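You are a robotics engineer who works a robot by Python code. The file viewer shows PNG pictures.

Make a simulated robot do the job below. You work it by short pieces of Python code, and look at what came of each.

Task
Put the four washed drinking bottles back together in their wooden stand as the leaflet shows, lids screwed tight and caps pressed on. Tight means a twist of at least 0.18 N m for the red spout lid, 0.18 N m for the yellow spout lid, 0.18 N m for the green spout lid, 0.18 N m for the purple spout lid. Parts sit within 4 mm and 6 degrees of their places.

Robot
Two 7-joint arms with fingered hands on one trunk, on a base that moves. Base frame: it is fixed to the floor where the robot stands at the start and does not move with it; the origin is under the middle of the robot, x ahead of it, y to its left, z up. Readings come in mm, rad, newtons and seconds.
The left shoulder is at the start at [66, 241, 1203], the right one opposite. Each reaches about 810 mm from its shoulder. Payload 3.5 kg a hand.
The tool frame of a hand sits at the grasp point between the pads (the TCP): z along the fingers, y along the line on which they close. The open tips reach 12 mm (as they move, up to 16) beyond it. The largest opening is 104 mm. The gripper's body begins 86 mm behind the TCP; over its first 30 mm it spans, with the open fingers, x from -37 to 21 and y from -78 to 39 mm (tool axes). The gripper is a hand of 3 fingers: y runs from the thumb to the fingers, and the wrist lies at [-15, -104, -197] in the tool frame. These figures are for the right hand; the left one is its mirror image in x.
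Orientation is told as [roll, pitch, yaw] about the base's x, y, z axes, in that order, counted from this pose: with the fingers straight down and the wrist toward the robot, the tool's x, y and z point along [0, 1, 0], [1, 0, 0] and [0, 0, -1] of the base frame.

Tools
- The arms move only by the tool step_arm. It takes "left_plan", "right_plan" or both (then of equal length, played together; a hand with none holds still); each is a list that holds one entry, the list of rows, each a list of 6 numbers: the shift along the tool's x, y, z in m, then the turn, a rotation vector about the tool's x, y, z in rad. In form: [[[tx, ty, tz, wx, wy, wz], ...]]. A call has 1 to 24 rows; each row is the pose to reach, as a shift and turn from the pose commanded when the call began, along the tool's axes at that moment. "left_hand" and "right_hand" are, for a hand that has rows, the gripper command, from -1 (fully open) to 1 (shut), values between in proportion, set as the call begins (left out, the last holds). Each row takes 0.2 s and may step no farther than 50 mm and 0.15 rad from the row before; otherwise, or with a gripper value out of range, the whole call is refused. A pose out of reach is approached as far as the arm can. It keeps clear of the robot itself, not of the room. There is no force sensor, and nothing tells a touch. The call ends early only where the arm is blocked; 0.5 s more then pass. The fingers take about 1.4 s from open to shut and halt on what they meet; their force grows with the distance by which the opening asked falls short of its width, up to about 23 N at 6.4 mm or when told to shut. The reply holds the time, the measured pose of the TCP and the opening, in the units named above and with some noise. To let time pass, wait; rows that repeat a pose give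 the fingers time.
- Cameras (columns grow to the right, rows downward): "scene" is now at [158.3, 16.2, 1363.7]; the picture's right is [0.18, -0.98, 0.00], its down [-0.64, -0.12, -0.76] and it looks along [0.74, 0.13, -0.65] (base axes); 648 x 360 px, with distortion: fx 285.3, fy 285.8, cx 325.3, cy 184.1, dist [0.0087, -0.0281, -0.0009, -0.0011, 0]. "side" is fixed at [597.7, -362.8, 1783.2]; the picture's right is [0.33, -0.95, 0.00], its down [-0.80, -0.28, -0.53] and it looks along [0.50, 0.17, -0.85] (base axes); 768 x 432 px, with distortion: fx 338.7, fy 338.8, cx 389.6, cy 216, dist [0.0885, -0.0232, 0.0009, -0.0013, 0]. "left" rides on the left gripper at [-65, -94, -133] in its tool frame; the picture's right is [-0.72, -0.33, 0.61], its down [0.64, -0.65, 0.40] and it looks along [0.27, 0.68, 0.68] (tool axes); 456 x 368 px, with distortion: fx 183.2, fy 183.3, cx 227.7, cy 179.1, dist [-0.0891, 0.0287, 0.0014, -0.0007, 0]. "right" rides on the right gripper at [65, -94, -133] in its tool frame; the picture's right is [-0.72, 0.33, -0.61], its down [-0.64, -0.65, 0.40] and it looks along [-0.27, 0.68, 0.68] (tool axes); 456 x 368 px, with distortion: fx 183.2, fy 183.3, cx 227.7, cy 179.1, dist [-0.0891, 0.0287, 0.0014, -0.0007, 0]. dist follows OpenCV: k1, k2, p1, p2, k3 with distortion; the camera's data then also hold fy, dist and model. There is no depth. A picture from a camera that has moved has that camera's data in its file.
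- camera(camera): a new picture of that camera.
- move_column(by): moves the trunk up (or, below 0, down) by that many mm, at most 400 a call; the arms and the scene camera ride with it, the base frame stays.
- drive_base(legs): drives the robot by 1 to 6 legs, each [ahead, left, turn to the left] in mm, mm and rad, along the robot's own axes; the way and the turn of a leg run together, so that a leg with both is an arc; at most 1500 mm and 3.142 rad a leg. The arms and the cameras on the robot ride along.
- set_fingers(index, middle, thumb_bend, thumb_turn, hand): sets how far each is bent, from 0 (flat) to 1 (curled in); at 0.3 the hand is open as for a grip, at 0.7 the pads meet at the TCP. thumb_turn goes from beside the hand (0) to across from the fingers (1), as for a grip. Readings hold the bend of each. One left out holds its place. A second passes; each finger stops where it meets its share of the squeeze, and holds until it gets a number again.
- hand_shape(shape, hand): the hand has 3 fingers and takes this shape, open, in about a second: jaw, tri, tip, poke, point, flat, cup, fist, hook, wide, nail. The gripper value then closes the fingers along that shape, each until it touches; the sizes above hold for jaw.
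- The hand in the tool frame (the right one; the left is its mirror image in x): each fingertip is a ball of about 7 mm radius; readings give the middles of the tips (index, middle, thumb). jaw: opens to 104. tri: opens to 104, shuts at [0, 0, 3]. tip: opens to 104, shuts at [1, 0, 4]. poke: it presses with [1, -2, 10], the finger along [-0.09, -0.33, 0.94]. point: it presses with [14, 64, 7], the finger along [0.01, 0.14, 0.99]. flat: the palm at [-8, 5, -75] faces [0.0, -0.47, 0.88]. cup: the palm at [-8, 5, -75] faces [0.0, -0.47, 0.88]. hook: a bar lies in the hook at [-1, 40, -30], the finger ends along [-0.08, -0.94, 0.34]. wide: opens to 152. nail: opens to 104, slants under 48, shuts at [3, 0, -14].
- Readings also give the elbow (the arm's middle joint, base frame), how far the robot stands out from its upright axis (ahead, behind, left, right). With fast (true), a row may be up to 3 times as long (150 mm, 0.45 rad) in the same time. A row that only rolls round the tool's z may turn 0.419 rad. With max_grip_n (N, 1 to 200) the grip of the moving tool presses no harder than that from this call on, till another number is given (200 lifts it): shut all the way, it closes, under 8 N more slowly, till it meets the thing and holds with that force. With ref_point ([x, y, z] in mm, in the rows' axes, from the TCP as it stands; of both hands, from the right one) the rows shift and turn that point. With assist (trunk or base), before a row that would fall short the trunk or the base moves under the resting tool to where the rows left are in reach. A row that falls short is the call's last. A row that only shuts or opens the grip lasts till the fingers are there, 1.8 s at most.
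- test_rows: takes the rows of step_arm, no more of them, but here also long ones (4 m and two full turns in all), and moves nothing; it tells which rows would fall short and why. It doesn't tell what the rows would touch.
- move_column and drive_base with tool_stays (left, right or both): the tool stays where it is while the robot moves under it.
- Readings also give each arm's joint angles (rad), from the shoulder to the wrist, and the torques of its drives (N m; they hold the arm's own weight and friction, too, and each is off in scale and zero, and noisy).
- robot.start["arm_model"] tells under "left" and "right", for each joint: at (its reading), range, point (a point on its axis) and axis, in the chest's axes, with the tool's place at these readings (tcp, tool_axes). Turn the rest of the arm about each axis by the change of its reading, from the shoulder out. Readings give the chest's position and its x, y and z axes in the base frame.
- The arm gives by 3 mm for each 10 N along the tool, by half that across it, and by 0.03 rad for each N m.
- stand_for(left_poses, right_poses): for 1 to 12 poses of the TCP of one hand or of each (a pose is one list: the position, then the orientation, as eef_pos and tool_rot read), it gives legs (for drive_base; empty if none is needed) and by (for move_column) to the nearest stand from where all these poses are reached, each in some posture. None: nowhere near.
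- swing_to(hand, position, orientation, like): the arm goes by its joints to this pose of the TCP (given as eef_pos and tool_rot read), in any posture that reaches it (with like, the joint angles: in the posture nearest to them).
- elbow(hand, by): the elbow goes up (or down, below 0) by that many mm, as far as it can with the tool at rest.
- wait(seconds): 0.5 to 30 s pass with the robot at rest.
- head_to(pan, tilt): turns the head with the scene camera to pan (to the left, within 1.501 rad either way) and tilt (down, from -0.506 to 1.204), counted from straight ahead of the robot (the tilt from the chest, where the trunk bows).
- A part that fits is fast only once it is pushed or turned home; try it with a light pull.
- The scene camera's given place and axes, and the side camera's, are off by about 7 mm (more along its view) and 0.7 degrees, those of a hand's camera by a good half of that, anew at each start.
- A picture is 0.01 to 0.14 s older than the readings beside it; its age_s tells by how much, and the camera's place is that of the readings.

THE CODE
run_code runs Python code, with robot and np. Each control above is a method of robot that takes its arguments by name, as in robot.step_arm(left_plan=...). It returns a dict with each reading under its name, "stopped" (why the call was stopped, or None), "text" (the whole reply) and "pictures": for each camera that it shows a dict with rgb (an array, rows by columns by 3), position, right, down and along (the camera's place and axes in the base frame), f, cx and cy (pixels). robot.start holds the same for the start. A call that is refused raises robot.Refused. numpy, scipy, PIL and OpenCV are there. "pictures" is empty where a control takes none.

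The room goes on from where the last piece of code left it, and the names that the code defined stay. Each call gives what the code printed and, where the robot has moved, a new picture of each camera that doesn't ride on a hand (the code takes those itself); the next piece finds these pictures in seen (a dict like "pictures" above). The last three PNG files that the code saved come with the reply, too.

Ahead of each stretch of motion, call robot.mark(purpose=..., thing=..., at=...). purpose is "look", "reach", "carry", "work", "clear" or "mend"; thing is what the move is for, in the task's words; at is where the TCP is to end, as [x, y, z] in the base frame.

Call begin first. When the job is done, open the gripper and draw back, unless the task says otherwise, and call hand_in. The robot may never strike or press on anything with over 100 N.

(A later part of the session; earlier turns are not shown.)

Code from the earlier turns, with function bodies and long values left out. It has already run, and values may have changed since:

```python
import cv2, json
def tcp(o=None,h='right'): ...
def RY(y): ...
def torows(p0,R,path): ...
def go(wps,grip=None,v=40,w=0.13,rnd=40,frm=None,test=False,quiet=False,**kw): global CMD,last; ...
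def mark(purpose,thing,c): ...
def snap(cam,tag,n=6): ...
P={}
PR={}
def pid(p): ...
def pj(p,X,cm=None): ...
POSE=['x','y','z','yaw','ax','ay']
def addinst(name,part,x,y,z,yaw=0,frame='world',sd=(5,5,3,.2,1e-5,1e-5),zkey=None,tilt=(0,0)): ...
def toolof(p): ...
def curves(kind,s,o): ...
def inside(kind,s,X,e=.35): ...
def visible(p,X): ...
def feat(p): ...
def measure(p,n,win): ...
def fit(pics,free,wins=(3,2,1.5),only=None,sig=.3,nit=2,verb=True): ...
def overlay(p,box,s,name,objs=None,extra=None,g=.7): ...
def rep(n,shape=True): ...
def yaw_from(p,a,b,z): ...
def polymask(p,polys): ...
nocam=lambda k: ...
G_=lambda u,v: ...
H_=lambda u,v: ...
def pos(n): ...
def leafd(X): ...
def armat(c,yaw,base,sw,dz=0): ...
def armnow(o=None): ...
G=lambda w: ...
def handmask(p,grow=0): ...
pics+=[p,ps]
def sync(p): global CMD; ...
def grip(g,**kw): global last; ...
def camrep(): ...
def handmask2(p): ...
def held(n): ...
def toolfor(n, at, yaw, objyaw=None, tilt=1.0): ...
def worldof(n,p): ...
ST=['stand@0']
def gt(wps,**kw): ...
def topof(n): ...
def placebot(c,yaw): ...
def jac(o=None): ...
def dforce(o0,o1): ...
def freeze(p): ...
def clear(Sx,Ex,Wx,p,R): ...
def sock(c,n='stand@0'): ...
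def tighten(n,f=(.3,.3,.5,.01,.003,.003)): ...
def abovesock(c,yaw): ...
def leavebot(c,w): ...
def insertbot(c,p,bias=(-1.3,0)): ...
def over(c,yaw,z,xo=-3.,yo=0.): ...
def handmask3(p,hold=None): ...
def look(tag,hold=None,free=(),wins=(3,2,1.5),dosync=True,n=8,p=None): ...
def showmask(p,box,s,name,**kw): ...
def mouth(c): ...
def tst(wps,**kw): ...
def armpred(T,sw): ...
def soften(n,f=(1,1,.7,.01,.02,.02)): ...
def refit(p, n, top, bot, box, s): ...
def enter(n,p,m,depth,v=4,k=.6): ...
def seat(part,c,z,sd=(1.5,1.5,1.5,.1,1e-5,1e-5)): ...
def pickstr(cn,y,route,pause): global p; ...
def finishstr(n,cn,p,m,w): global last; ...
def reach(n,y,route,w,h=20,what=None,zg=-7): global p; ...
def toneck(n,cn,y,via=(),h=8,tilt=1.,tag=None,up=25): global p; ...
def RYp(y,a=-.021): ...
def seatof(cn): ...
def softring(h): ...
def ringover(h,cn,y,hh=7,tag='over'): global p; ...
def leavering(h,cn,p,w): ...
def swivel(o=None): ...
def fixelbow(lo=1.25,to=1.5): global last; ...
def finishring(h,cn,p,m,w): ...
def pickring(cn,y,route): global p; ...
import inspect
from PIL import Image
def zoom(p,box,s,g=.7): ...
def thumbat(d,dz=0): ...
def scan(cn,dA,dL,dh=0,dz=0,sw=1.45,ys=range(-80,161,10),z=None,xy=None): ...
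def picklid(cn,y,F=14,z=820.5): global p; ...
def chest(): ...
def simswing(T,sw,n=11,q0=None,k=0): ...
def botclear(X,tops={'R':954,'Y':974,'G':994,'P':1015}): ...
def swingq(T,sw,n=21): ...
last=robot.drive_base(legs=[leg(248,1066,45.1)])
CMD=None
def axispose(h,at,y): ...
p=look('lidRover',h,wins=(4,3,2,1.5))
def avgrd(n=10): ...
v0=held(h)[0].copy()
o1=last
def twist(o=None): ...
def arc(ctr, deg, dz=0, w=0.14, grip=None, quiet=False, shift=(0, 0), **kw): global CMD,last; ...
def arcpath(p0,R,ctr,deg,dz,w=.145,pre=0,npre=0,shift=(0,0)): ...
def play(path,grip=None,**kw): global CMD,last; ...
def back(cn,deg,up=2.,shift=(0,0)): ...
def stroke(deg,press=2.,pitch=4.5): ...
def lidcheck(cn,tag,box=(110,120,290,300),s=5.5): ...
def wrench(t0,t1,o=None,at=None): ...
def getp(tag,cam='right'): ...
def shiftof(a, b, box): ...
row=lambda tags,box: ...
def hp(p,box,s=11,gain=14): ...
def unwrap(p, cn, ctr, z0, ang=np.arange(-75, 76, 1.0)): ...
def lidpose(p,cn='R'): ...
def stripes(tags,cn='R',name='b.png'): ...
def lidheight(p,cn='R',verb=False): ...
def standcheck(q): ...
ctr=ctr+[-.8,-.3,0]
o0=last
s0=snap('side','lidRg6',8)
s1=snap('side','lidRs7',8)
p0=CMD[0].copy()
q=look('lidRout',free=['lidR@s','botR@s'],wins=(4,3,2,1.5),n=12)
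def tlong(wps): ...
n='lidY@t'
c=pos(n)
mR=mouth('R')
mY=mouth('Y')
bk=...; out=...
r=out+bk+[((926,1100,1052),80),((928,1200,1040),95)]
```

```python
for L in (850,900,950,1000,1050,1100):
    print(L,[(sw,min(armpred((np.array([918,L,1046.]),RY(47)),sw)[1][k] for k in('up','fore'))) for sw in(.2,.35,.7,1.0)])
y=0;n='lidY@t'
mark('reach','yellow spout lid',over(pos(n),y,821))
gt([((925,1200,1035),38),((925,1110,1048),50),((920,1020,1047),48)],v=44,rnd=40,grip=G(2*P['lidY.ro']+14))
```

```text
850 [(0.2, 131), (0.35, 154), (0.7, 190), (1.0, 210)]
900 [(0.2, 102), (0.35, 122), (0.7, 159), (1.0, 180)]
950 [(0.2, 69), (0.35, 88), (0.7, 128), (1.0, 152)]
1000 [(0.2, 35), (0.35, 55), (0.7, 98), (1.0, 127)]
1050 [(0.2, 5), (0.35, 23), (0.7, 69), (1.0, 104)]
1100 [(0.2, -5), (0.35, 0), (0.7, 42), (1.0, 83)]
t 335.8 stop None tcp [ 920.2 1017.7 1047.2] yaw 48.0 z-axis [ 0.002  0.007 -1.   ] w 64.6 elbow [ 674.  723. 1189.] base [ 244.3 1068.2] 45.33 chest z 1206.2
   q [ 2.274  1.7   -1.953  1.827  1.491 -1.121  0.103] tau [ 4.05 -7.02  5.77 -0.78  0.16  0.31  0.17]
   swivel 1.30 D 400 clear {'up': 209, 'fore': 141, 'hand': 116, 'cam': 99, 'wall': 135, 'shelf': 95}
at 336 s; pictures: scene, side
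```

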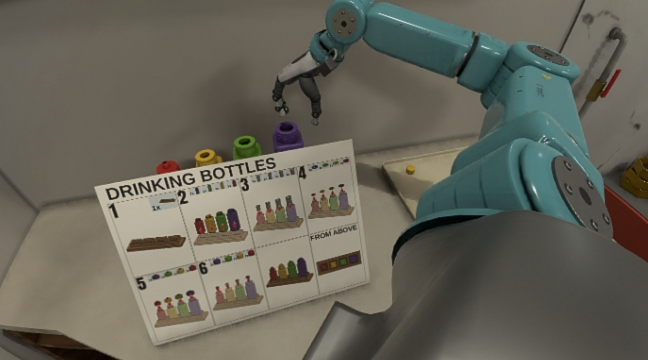

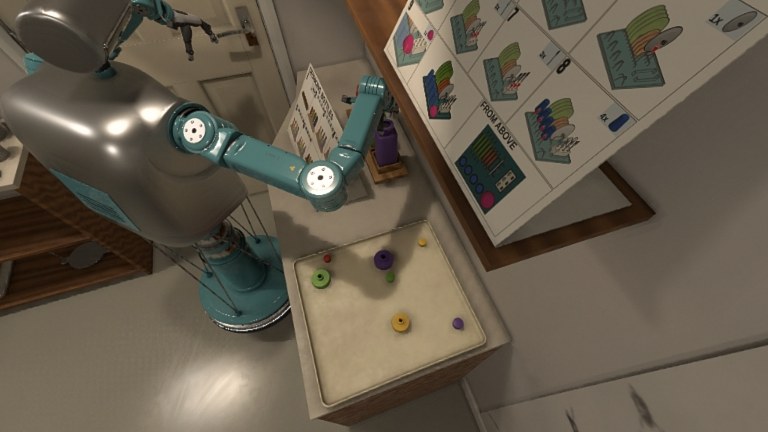

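```python
d=reach(n,y,[((905,920,1040),44),((820,600,940),y+15)],2*P['lidY.ro']+14,h=10,what='yellow spout lid',zg=-18)
if d<3.5: h=picklid('Y',y,F=9)
```

```text
t 339.5 stop None tcp [772.6 487.6 845.1] yaw 0.0 z-axis [ 0.003  0.004 -1.   ] w 64.6 elbow [ 480.  676. 1063.] base [ 244.3 1068.2] 45.33 chest z 1207.4
   q [ 2.37   2.519 -1.606  0.965  1.398 -1.107 -0.864] tau [-4.37 -7.82  3.53  2.28  0.56  0.22  0.15]
   swivel 0.86 D 541 clear {'up': 278, 'fore': 327, 'hand': 420, 'cam': 361, 'wall': 330, 'shelf': 327}
lidYpre/right 253 rms 0.49 dpic [-1.119  0.346 -0.008  0.069 -1.441  0.751]
lidY@t x=773.7(0.3) y=484.3(0.2) z=804.4(1.0)
   sync: actual-cmd [-0.81  0.61 -3.95] [ 8.  -0.4 -2.4]  reading-actual [-0.25  0.59  1.39]
moved [0.026 0.815 0.   ]
t 340.6 stop None tcp [773.9 486.7 822.3] yaw -0.1 z-axis [ 0.012 -0.003 -1.   ] w 64.6 elbow [ 484.  682. 1053.] base [ 244.3 1068.2] 45.33 chest z 1207.4
   q [ 2.421  2.519 -1.632  0.913  1.393 -1.065 -0.923] tau [-4.9  -9.43  3.73  2.48  0.72  0.06  0.17]
lag [-1.263 -0.326  1.8  ]
   grip t 342.2 w 43.0 [[5.8, 26.0, 4.0], [-10.7, 27.1, 3.7], [0.1, -30.7, 3.5]] None
t 343.5 stop None tcp [774.  487.1 867.4] yaw -0.1 z-axis [ 0.013 -0.003 -1.   ] w 42.2 elbow [ 475.  670. 1070.] base [ 244.3 1068.2] 45.33 chest z 1207.4
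   q [ 2.334  2.532 -1.574  1.042  1.393 -1.127 -0.806] tau [-4.81 -8.57  3.87  2.47  0.72  0.08  0.11]
[[5.8, 26.0, 4.0], [-11.9, 27.7, 3.7], [0.1, -30.7, 3.5]]
lidYlift/right 221 rms 0.42 dpic [-0.106 -0.842  0.528  0.272  1.359  1.473]
lidY@h x=-2.7(0.3) y=-2.1(0.5) z=15.6(0.8) ax=-0.0056(17.9) ay=-0.0163(14.7)
   held pts,rms (59, np.float64(0.47599181413341285))
   sync: actual-cmd [-0.36  0.67  1.69] [-1.7 -1.2 -2.2]  reading-actual [-0.88 -0.64  0.21]
at 344 s; pictures: scene, side, b.png, a.png
```

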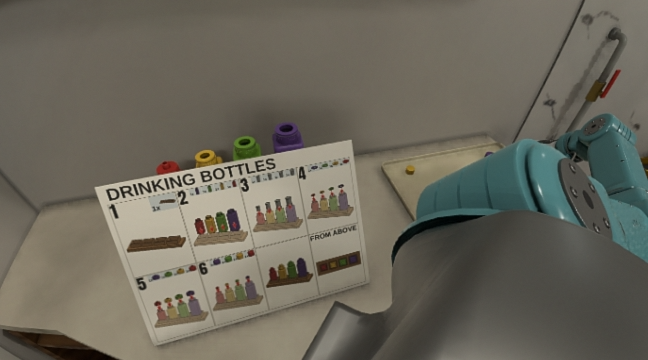

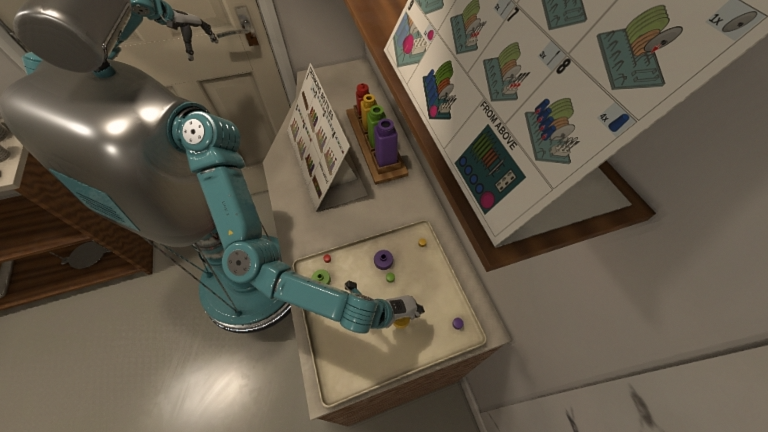

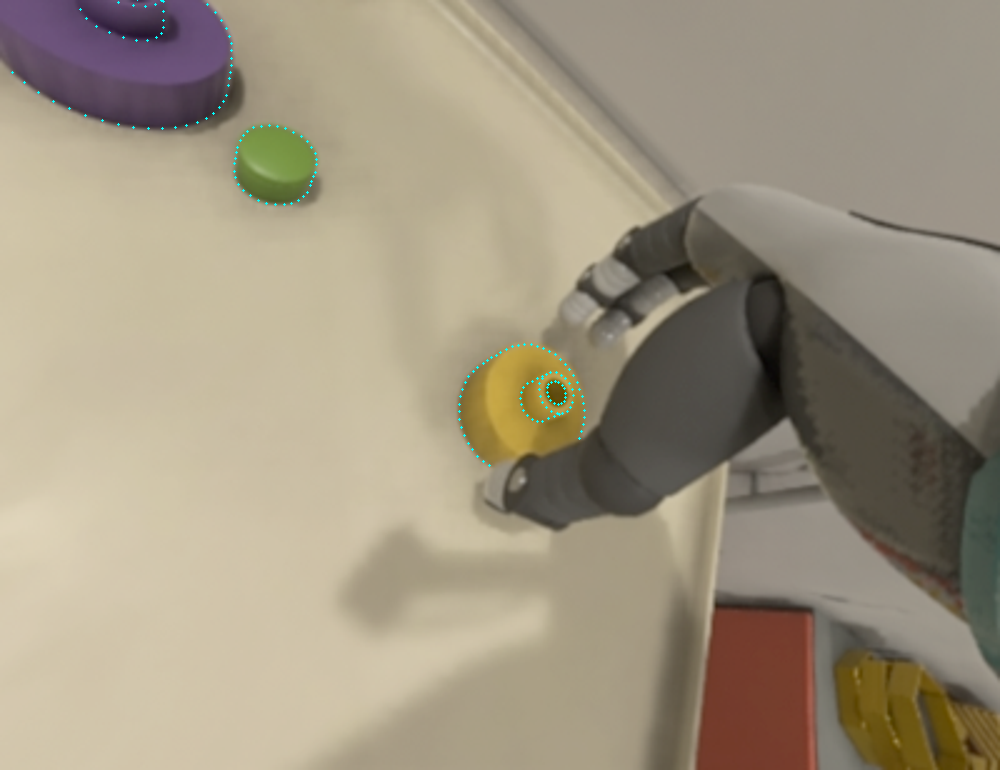

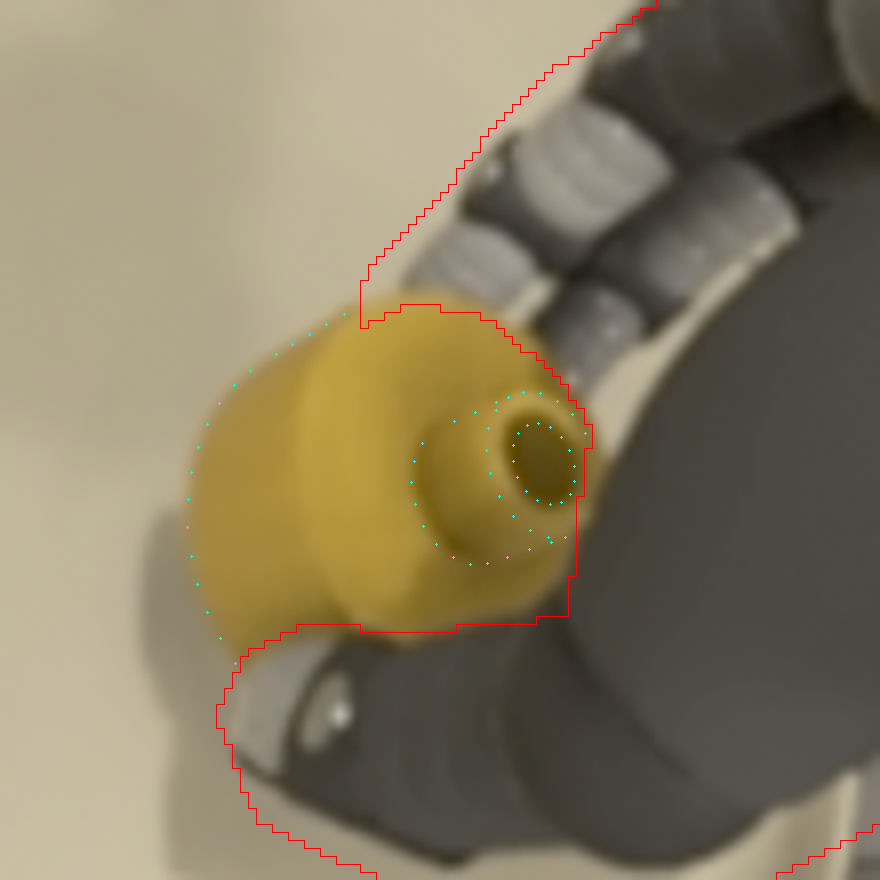

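```python
P['lidY.rsi']=5.25;P['lidY.rs']=7.95
p=look('x',h,p=p,dosync=False)
m=mouth('Y');y=100;T=toolfor(h,m+[0,0,11],y)
bk=[((830,600,900),22),((900,800,970),50),((925,960,1052),65),((926,1040,1054),72)]
print(tlong(bk+[((928,1200,1040),90),(over(mR,88,1000),88)]),tst(bk+[((927,1120,1050),82),(T[0]+[0,-15,40],T[1]),T]))
gt(bk,v=44,rnd=40)
```

```text
lidYlift/right 223 rms 0.37 dpic [-0.106 -0.842  0.528  0.272  1.358  1.474]
lidY@h x=-2.9(0.2) y=-1.9(0.5) z=16.2(0.7) ax=0.0089(12.1) ay=-0.0076(11.2)
   held pts,rms (61, np.float64(0.3010270733319763))
every row is in reach (21, 'every row is in reach')
t 347.2 stop None tcp [ 922.6 1037.7 1051.8] yaw 71.9 z-axis [-0.003 -0.005 -1.   ] w 41.4 elbow [ 700.  750. 1209.] base [ 244.3 1068.2] 45.33 chest z 1207.8
   q [ 2.431  1.564 -2.164  1.602  1.857 -1.133 -0.469] tau [ 5.24 -7.97  5.56 -0.57  0.6   0.34  0.09]
   swivel 1.38 D 445 clear {'up': 198, 'fore': 154, 'hand': 129, 'cam': 112, 'wall': 92, 'shelf': 88}
at 347 s; pictures: scene, side
```

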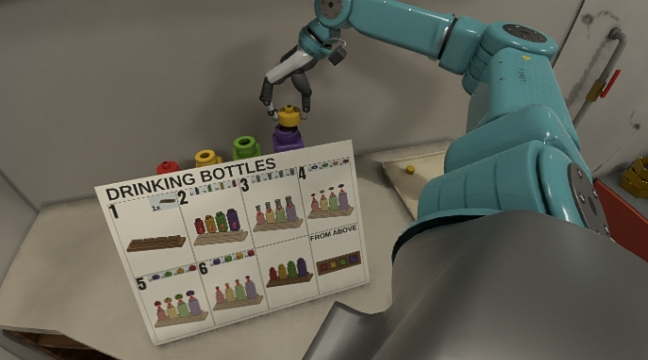

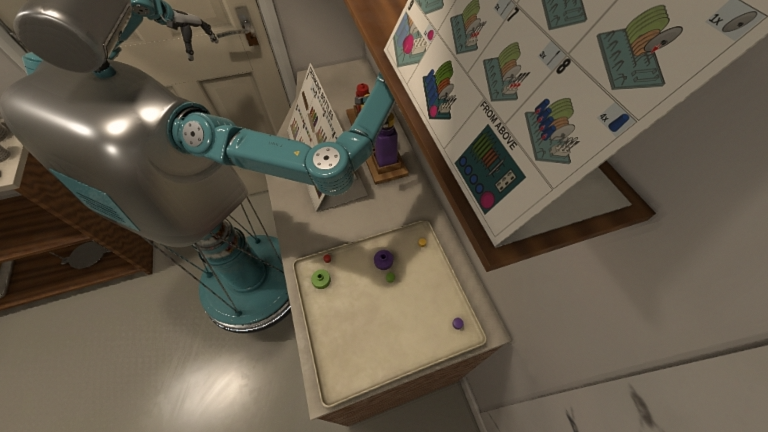

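```python
def overlid(h,cn,tag='over'):
    global p
    m=mouth(cn);tighten(h,(1,1,.8,.01,.025,.025))
    p=look(h[:-2]+tag,h,wins=(4,3,2,1.5));t,R=worldof(h,p);print('offset',t-m,R[:,2]);overlay(p,(120,120,290,290),6,'a.png',g=.7);return t
gt([((927,1120,1050),84),(T[0]+[0,-15,40],T[1]),(T[0]+[0,0,12],T[1]),T],v=32,rnd=20)
t=overlid(h,'Y')
```

```text
t 349.5 stop None tcp [ 923.2 1234.2  995.4] yaw 100.1 z-axis [ 0.008  0.008 -1.   ] w 41.3 elbow [ 762.  933. 1233.] base [ 244.3 1068.2] 45.33 chest z 1207.8
   q [ 1.892  0.911 -1.986  1.08   2.358 -0.997 -1.047] tau [10.67 -1.26  4.43 -1.66  0.58  0.16  0.17]
   swivel 1.80 D 527 clear {'up': 125, 'fore': 124, 'hand': 127, 'cam': 98, 'wall': 43, 'shelf': 111}
lidYover/right 582 rms 0.63 dpic [ 0.12   0.453  1.376  2.158  2.04  -1.319]
   poor fit: {'stand@0': 0.63, 'botR@s': 0.84, 'botG@s': 0.65, 'ringG@s': 0.74, 'lidR@s': 0.71}
lidY@h x=-2.5(0.2) y=-1.9(0.4) z=16.0(0.6) yaw=-0.0000(10.0) ax=0.0034(13.2) ay=-0.0273(11.8)
   held pts,rms (61, np.float64(0.4546658671672718))
   sync: actual-cmd [-3.32 -1.56 -0.97] [-0.1 -3.2  3.2]  reading-actual [0.37 0.39 0.15]
offset [-3.6   -1.655 10.289] [ 0.017 -0.002  1.   ]
at 349 s; pictures: scene, side, a.png
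```

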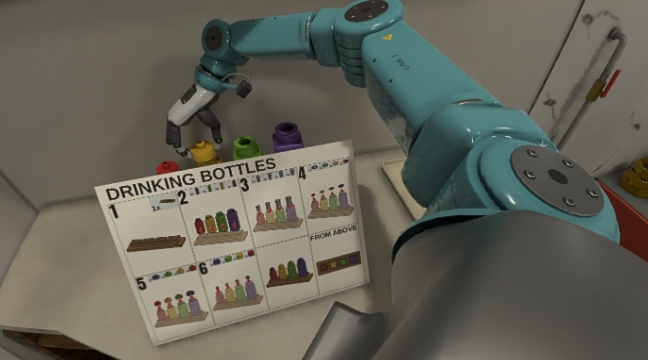

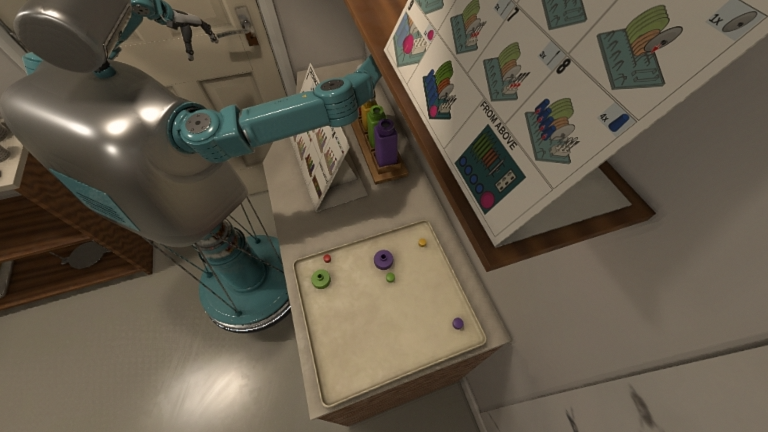

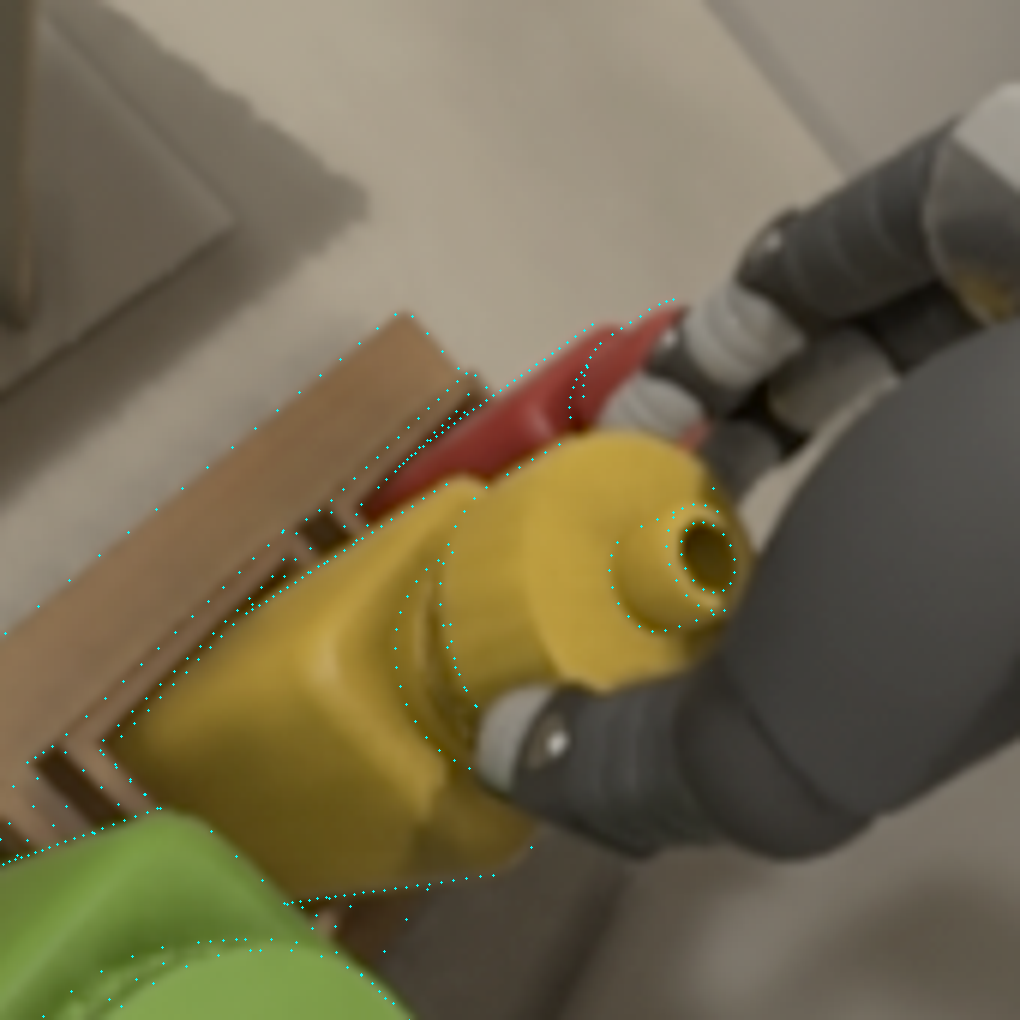

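```python
def setlid(h,cn,t,first=True):
    global p,o0,o1,v0,q
    m=mouth(cn);ax=(m+np.r_[pos('ring%s@s'%cn)[:2],m[2]])/2
    if np.linalg.norm((t-ax)[:2])>1.3:
        go([(CMD[0]+ax-t+[0,0,7.5],CMD[1])],v=5,rnd=1);t=overlid(h,cn,'over2')
        if np.linalg.norm((t-ax)[:2])>2.2:return False
    o0=last;v0=held(h)[0].copy();off=CMD[0]-t
    go([(ax+off+[0,0,min(6.,t[2]-m[2]-.5)],CMD[1]),(ax+off+[0,0,-3.5],CMD[1])],v=4,rnd=1);o1=last
    print('lag',tcp()[0]-CMD[0],'force',dforce(o0,o1),o1['right_fingertips'])
    q=look(h[:-2]+'in',h,dosync=False);t,R=worldof(h,q);print('offset',t-m,R[:,2],'slip',held(h)[0]-v0);overlay(q,(150,160,270,280),8,'a.png',g=.7)
    if t[2]-m[2]>-1.5 or R[2,2]<.998 or np.linalg.norm(held(h)[0]-v0)>1.6:return False
    ST.remove('ring%s@s'%cn)
    go([(CMD[0]+np.r_[.5*(m-t)[:2],-10.8-(t[2]-m[2])],CMD[1])],v=3.5,rnd=1)
    print('lag',tcp()[0]-CMD[0],'force',dforce(o1,last),last['right_fingertips'])
    q=look(h[:-2]+'in2',h,dosync=False,n=16);t,R=worldof(h,q);print('offset',t-m,R[:,2],'slip',held(h)[0]-v0);overlay(q,(150,160,270,280),8,'b.png',g=.7);return True
print(setlid(h,'Y',t))
```

```text
t 350.2 stop None tcp [ 926.3 1237.4  992.8] yaw 100.0 z-axis [ 0.007  0.007 -1.   ] w 41.6 elbow [ 763.  937. 1230.] base [ 244.3 1068.2] 45.33 chest z 1207.8
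   q [ 1.873  0.89  -1.976  1.04   2.368 -1.007 -1.065] tau [ 9.93 -2.05  3.89 -2.    0.42  0.16  0.14]
lidYover2/right 587 rms 0.62 dpic [-0.386  0.694  0.16   0.908  1.537 -1.502]
   poor fit: {'botR@s': 0.83, 'botG@s': 0.63, 'ringG@s': 0.71, 'lidR@s': 1.0}
lidY@h x=-2.3(0.3) y=-2.0(0.4) z=15.7(0.6) yaw=-0.0000(10.0) ax=0.0081(13.3) ay=-0.0369(11.9)
   held pts,rms (59, np.float64(0.38244893162898946))
   sync: actual-cmd [-0.04  1.24 -0.46] [-1.6  1.7 -0.6]  reading-actual [-0.27  0.58  0.79]
offset [-0.17   1.258  7.317] [0.028 0.006 1.   ]
t 351.6 stop None tcp [ 926.4 1235.6  983.4] yaw 100.2 z-axis [ 0.009  0.006 -1.   ] w 41.5 elbow [ 762.  938. 1226.] base [ 244.3 1068.2] 45.33 chest z 1207.8
   q [ 1.85   0.89  -1.967  1.031  2.367 -0.997 -1.079] tau [ 8.37 -1.32  3.29 -1.56  0.37  0.06  0.04]
lag [-0.419 -0.049  2.211] force [ 0.152 -0.135  2.251] [[5.8, 26.0, 4.0], [-11.4, 27.7, 4.2], [-1.2, -29.0, 3.4]]
lidYin/right 544 rms 0.68 dpic [-0.317  1.902  1.255  0.733  1.157 -1.869]
   poor fit: {'stand@0': 0.67, 'botY@s': 0.6, 'botG@s': 0.68, 'ringG@s': 0.75, 'lidR@s': 0.75, 'lidY@h': 0.78}
lidY@h x=-3.3(0.3) y=-0.4(0.5) z=15.6(0.7) yaw=0.0001(10.0) ax=-0.0059(17.3) ay=-0.0157(13.5)
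   held pts,rms (48, np.float64(0.7809923256521317))
offset [ 1.812  1.689 -0.647] [ 0.005 -0.01   1.   ] slip [-1.043  1.567 -0.077]
False
at 352 s; pictures: scene, side, a.png
```

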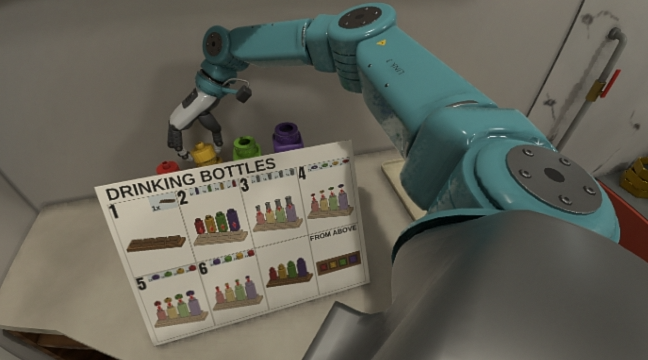

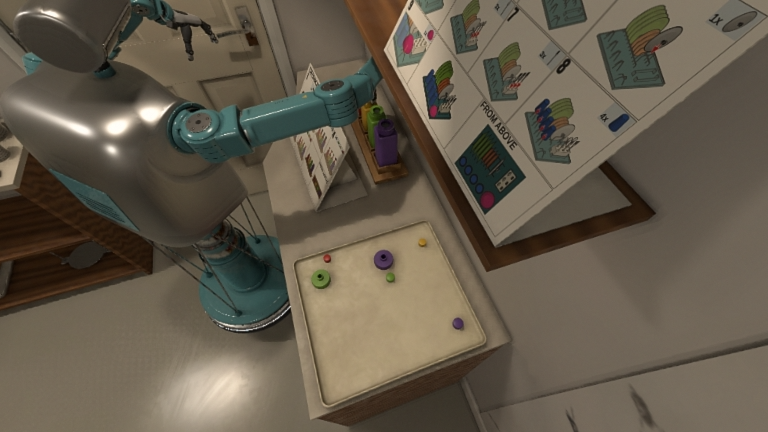

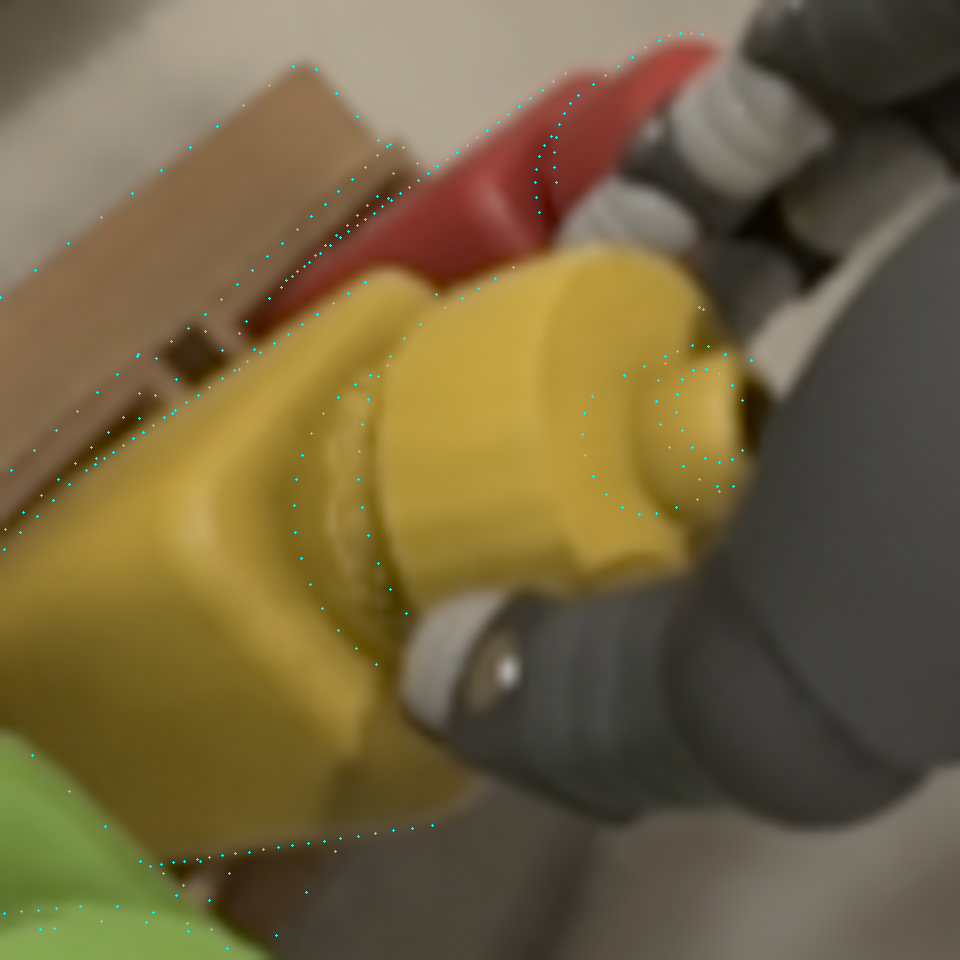

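```python
q=snap('right','lidYtilt',24);qs=snap('scene','lidYtilt',24)
best=None
for ay0 in(-.2,-.35):
  for ax0 in(0,-.1):
    for k,v,s in zip(POSE,(-2.5+14*-ay0*.9,-1.9,15.6,0,ax0,ay0),(4,2.5,2,.01,.2,.3)):P[h+'.'+k]=v;PR[h+'.'+k]=(v,s)
    q=look('x',h,p=q,wins=(6,5,4,3,2,1.5),dosync=False);t,R=worldof(h,q);print(ay0,ax0,'offset',t-m,R[:,2])
overlay(q,(150,160,270,280),8,'a.png',g=.7);Image.fromarray(zoom(qs,(155,110,270,180),9,.6)).save('b.png')
```

```text
lidYtilt/right 545 rms 0.65 dpic [-0.342  2.224  1.267  1.381  1.225 -1.849]
   poor fit: {'stand@0': 0.63, 'botR@s': 0.65, 'botG@s': 0.64, 'ringG@s': 0.79, 'lidR@s': 0.88}
lidY@h x=-0.2(0.5) y=-3.4(0.9) z=11.7(1.3) yaw=0.0000(10.0) ax=0.1141(45.4) ay=-0.2571(37.5)
   held pts,rms (34, np.float64(0.45765725221705233))
-0.2 0 offset [-0.663 -1.975  3.055] [0.219 0.149 0.964]
lidYtilt/right 555 rms 0.67 dpic [-0.297  2.186  1.256  1.208  1.239 -1.631]
   poor fit: {'stand@0': 0.62, 'botR@s': 0.67, 'botG@s': 0.64, 'ringG@s': 0.79, 'lidR@s': 0.91, 'lidY@h': 0.63}
lidY@h x=-3.4(0.5) y=2.2(1.1) z=12.8(1.4) yaw=0.0000(10.0) ax=-0.2776(18.3) ay=0.0205(18.1)
   held pts,rms (40, np.float64(0.6270115573133658))
-0.2 -0.1 offset [1.588 4.115 2.07 ] [ 0.018 -0.28   0.96 ]
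lidYtilt/right 547 rms 0.65 dpic [-0.343  2.221  1.263  1.38   1.241 -1.854]
   poor fit: {'stand@0': 0.62, 'botR@s': 0.65, 'botG@s': 0.64, 'ringG@s': 0.79, 'lidR@s': 0.88}
lidY@h x=-0.1(0.4) y=-3.4(0.8) z=11.9(0.9) yaw=0.0000(10.0) ax=0.1155(18.8) ay=-0.2668(18.6)
   held pts,rms (35, np.float64(0.47175900346595506))
-0.35 0 offset [-0.743 -1.962  2.859] [0.228 0.152 0.962]
lidYtilt/right 543 rms 0.66 dpic [-0.331  2.244  1.277  1.309  1.268 -1.599]
   poor fit: {'stand@0': 0.62, 'botR@s': 0.68, 'botG@s': 0.64, 'ringG@s': 0.78, 'lidR@s': 0.93, 'lidY@h': 0.61}
lidY@h x=-0.4(0.5) y=-0.9(0.8) z=14.2(1.5) yaw=0.0001(10.0) ax=-0.0201(39.0) ay=-0.3599(42.2)
   held pts,rms (32, np.float64(0.6097102552821216))
-0.35 -0.1 offset [-0.82   0.521  0.584] [0.34  0.037 0.94 ]
at 352 s; pictures: a.png, b.png
```

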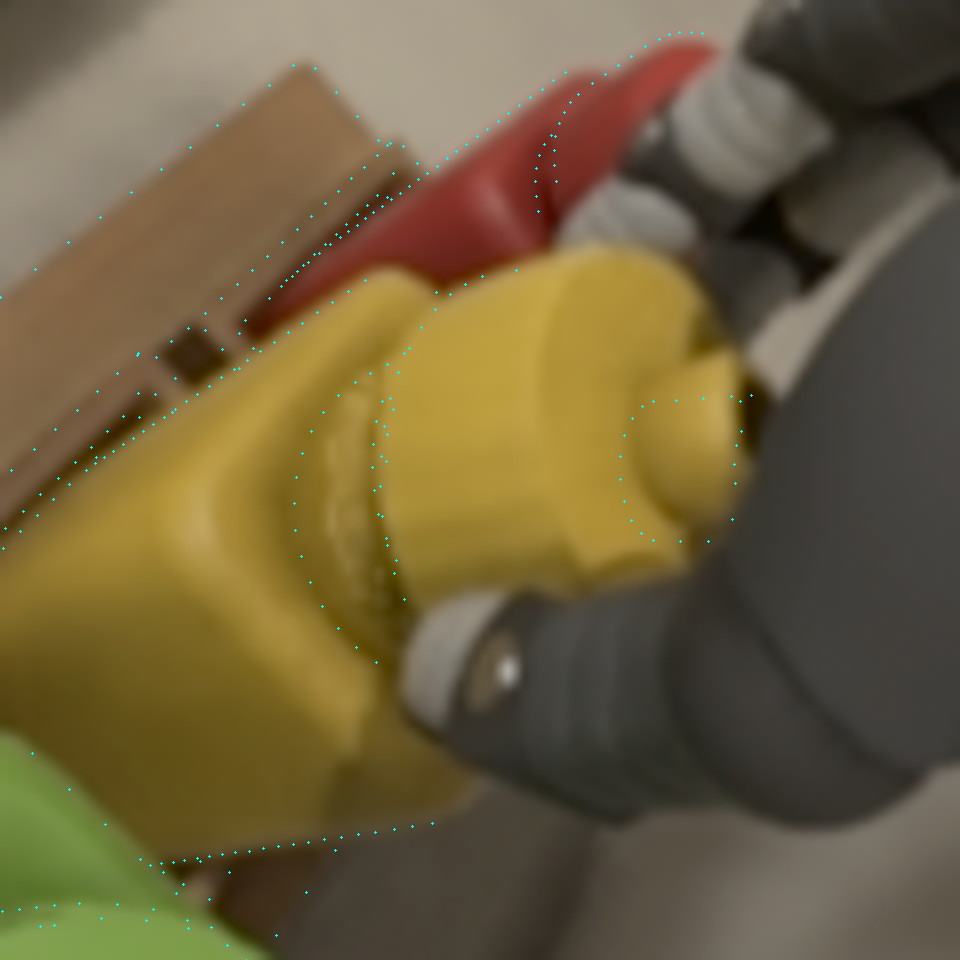

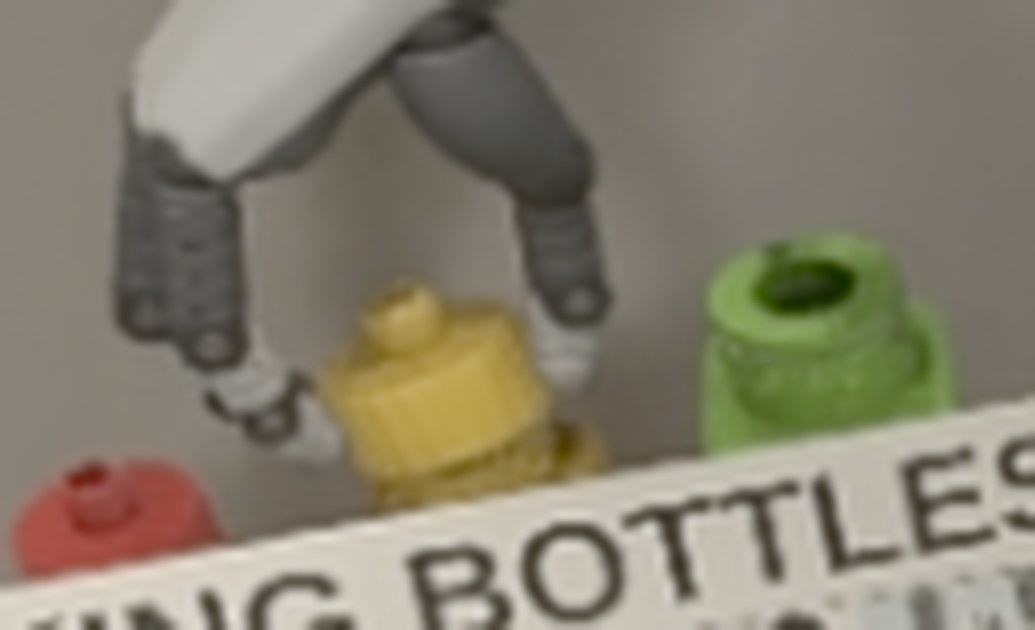

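```python
print('untilted lid would be at',toolof(q)[0]+toolof(q)[1]@v0-m)
def scenemask(qs,tops=None):
    # only the part above the leaflet's top edge
    a=pj(qs,np.array([776,942,1061.]));b=pj(qs,np.array([761,1358,1063.]));mk=np.ones(qs['rgb'].shape[:2],'u1')
    cv2.fillPoly(mk,[np.array([b+[-10,-1],a+[10,-4],a+[10,-90],b+[-10,-90]]).round().astype('i4')],0);return mk.astype(bool)
addinst('lidY@w','lidY',m[0],m[1],m[2],sd=(4,4,4,.01,.3,.3),tilt=(-.15,.25))
qs['objs']=['botG@s','botP@s','ringG@s','ringP@s','lidR@s','lidY@w'];qs['mask']=scenemask(qs)
for k,v in zip(POSE,(927.7,1047.3,1006.2,0,0,0)):P['ringP@s.'+k]=v
for n_ in('ringP@s','ringG@s','lidR@s'):tighten(n_,(1.5,1.5,.7,.01,.01,.01))
q['objs']=[x for x in ST if x!='ringY@s']+['lidY@w'];q['mask']=handmask3(q,h)
fr=(pid(q)+'.',pid(qs)+'.');po=getp('lidRout');p2=getp('lidYover2');p2['objs']=[x for x in ST];p2['mask']=handmask3(p2)
st=fit([qs],lambda k:k.startswith(fr),wins=(3,2),only=qs['objs'][:-1])
st=fit([q,qs],lambda k:k.startswith('lidY@w.'),wins=(5,4,3,2),only=['lidY@w'])
st=fit([q,qs],lambda k:k.startswith(fr+('lidY@w.','lidR@s.','ringP@s.')),wins=(2,1.5))
for n_ in('lidY@w','lidR@s','ringP@s'):rep(n_,False)
t,R=worldof('lidY@w',q);print(t-m,R[:,2],{k:(v[0],round(float(v[1]),2)) for k,v in st.items()})
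overlay(q,(90,150,290,330),5,'a.png',g=.7);overlay(qs,(150,110,310,185),8,'b.png',g=.7)
```

```text
untilted lid would be at [ 1.245 -0.128 -0.872]
lidYtilt/scene 323 rms 0.53 dpic [ 0.095  0.366 -0.682 -1.512 -1.782 -1.571]
lidYtilt/right 38 rms 0.73 dpic [-0.331  2.244  1.277  1.309  1.268 -1.599]
lidYtilt/scene 81 rms 0.62 dpic [ 0.095  0.366 -0.682 -1.512 -1.782 -1.571]
lidYtilt/right 545 rms 0.64 dpic [-0.319  2.287  1.369  0.91   1.319 -0.924]
lidYtilt/scene 395 rms 0.46 dpic [-0.148  0.374 -0.159 -1.735 -1.276 -0.591]
lidY@w x=929.1(0.3) y=1235.2(0.4) z=968.3(0.4) ax=-0.1015(11.4) ay=0.2708(14.6)
lidR@s x=929.7(0.3) y=1319.5(0.4) z=937.0(0.4) yaw=-0.0000(10.0) ax=0.0032(9.2) ay=0.0027(9.1)
ringP@s x=927.4(0.9) y=1047.1(0.3) z=1005.9(0.6) yaw=0.0000(10.0) ax=0.0000(8.8) ay=0.0056(8.1)
[-0.28   1.076 -0.712] [0.267 0.1   0.958] {('lidYtilt/right', 'stand@0'): (201, 0.61), ('lidYtilt/right', 'botR@s'): (36, 0.76), ('lidYtilt/right', 'botY@s'): (76, 0.49), ('lidYtilt/right', 'botG@s'): (103, 0.64), ('lidYtilt/right', 'botP@s'): (3, 1.38), ('lidYtilt/right', 'ringG@s'): (73, 0.77), ('lidYtilt/right', 'lidR@s'): (15, 0.23), ('lidYtilt/right', 'lidY@w'): (38, 0.72), ('lidYtilt/scene', 'botG@s'): (52, 0.53), ('lidYtilt/scene', 'botP@s'): (72, 0.43), ('lidYtilt/scene', 'ringG@s'): (71, 0.46), ('lidYtilt/scene', 'ringP@s'): (68, 0.3), ('lidYtilt/scene', 'lidR@s'): (51, 0.25), ('lidYtilt/scene', 'lidY@w'): (81, 0.63)}
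at 352 s; pictures: a.png, b.png
```

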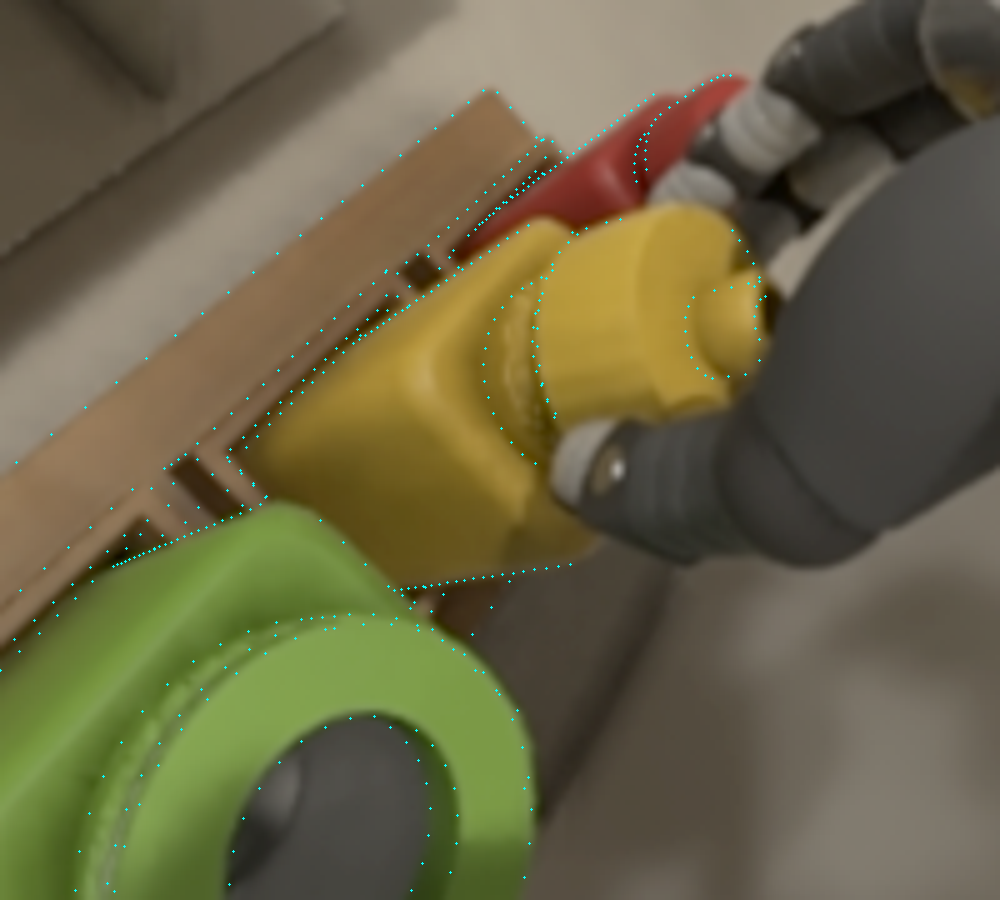

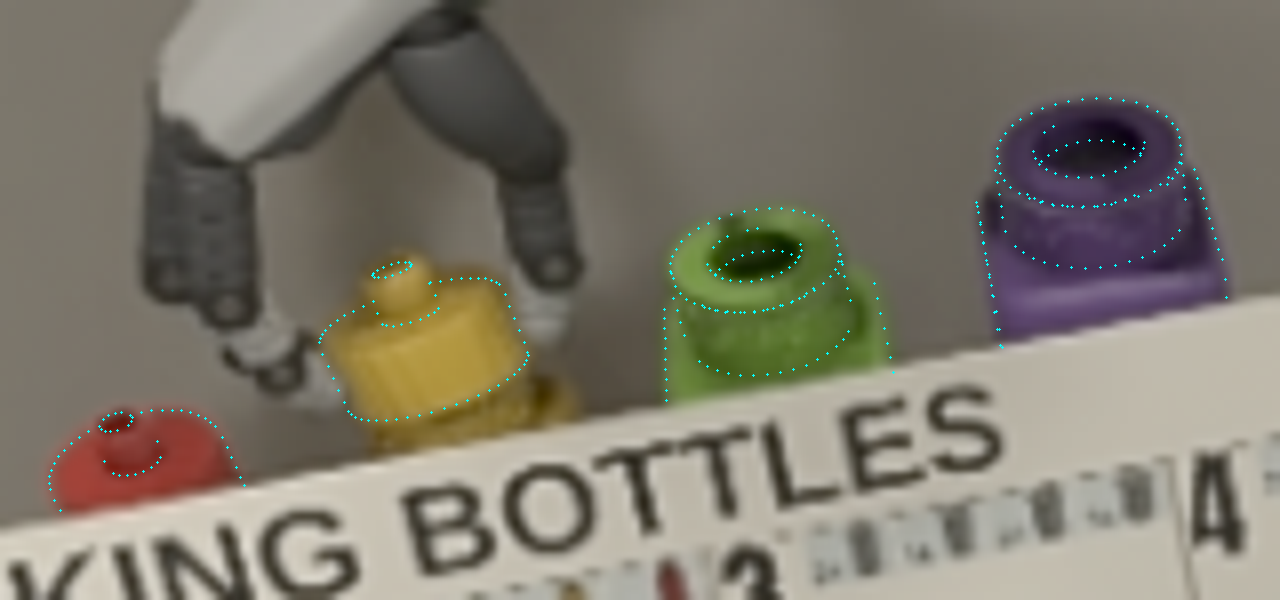

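```python
import dis
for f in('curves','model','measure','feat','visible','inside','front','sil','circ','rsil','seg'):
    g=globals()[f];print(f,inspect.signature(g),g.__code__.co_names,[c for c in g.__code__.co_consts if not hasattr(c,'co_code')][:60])
import io,contextlib
b=io.StringIO()
with contextlib.redirect_stdout(b):dis.dis(curves)
s=b.getvalue();i=s.find("'lid'");print(len(s));print('\n'.join(' '.join(l.split()[-3:]) for l in s[i-200:i+9000].split('\n'))[:4500])
```

```text
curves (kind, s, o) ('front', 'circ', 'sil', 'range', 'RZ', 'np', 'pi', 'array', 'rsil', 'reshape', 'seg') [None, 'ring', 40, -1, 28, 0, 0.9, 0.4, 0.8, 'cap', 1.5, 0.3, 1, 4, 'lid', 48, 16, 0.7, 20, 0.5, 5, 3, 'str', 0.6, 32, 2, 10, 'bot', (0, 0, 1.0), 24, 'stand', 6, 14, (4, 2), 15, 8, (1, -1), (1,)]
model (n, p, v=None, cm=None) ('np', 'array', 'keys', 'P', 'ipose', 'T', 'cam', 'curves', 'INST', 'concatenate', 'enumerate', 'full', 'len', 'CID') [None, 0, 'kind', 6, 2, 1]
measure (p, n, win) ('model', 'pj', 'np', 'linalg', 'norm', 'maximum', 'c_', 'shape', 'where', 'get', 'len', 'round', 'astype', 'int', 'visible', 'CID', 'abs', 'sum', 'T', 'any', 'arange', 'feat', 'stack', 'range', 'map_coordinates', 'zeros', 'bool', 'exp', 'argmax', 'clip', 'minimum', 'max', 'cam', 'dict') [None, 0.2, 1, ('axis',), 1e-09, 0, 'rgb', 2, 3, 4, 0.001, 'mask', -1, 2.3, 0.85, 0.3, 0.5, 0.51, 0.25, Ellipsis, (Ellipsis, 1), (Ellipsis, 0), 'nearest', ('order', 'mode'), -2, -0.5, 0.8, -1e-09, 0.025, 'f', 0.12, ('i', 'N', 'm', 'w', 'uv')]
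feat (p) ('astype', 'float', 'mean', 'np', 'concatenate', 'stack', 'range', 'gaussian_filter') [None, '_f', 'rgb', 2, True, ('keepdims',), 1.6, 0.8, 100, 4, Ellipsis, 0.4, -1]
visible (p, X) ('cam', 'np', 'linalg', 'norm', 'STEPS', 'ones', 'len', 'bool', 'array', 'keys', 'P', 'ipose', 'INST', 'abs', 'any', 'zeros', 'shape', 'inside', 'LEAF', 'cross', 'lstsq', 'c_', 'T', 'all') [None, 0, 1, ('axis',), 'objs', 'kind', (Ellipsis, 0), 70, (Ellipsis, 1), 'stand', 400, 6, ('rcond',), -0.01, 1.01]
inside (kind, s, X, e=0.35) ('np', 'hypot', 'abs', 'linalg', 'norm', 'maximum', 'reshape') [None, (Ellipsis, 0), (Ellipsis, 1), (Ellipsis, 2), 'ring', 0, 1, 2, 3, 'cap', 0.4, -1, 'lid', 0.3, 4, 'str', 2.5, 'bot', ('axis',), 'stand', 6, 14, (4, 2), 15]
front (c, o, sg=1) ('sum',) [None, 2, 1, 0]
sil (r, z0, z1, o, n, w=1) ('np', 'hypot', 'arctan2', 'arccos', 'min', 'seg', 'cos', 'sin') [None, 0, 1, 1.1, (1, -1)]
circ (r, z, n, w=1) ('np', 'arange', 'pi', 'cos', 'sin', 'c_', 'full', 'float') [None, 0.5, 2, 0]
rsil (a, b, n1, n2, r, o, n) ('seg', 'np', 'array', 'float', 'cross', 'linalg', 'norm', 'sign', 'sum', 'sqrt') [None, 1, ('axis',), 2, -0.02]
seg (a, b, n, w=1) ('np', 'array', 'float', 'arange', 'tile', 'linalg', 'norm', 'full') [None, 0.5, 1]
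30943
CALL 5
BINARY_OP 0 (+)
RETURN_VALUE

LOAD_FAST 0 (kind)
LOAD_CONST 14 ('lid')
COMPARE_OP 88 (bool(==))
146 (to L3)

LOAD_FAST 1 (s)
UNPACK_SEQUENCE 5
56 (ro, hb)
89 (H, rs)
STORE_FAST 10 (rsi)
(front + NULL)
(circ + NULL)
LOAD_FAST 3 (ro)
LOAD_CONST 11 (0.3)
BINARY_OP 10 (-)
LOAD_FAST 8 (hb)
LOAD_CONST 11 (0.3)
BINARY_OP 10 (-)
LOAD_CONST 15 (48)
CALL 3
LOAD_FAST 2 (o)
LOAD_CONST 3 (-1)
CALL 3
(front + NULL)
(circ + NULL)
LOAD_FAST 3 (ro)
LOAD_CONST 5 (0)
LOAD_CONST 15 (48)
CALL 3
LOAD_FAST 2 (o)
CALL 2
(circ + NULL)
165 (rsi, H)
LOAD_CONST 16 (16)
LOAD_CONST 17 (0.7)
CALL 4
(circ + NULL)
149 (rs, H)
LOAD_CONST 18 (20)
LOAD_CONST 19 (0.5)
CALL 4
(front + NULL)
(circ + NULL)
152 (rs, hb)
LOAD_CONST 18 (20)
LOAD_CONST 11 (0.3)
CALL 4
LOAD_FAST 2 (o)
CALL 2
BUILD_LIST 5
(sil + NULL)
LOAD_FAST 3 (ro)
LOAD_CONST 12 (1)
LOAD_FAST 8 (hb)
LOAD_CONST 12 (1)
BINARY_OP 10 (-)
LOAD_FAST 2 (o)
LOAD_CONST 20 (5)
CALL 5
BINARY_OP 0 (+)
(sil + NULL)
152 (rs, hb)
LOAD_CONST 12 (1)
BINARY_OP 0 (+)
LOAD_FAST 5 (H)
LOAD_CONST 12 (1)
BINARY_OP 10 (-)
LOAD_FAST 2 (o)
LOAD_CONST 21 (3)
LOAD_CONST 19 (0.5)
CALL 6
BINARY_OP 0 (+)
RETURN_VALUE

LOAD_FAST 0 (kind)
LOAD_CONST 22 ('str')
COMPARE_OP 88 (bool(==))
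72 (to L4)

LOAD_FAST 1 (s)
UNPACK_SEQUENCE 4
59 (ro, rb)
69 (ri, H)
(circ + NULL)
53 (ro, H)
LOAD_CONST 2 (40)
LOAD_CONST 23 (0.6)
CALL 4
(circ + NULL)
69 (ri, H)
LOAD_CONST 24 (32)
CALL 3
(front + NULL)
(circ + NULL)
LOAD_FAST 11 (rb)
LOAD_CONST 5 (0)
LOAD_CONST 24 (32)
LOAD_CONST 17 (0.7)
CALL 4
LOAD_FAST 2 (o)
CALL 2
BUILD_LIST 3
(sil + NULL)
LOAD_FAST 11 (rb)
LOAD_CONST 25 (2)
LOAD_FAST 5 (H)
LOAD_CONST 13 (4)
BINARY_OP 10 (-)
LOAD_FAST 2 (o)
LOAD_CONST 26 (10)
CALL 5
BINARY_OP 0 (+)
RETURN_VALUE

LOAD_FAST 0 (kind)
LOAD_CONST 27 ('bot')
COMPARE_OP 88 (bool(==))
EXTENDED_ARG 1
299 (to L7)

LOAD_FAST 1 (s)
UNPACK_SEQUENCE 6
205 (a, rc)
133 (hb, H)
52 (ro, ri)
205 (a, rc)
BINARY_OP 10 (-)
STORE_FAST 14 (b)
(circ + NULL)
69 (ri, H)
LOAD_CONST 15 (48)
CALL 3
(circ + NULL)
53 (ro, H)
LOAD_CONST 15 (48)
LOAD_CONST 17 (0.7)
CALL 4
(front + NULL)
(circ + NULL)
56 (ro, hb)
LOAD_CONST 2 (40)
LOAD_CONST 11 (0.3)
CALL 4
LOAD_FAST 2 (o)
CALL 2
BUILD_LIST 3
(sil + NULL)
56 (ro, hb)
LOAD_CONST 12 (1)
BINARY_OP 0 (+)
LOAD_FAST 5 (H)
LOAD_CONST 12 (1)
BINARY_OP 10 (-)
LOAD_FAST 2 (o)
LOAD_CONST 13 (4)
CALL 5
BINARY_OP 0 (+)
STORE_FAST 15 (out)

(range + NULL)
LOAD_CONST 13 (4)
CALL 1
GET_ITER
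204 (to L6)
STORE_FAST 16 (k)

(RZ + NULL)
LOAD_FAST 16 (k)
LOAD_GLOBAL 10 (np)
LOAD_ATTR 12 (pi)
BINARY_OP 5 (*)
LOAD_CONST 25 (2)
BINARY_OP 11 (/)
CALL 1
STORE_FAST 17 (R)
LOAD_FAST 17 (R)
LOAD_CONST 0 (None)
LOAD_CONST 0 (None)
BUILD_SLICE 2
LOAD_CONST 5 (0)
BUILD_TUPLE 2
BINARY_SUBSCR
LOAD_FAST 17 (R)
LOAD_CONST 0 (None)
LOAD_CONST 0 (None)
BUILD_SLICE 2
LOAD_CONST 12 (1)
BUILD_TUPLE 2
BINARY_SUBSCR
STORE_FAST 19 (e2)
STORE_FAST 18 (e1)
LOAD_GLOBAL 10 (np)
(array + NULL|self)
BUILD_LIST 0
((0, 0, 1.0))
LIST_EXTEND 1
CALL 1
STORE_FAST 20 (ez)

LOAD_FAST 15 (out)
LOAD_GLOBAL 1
at 352 s; pictures: none, as the robot has not moved
```

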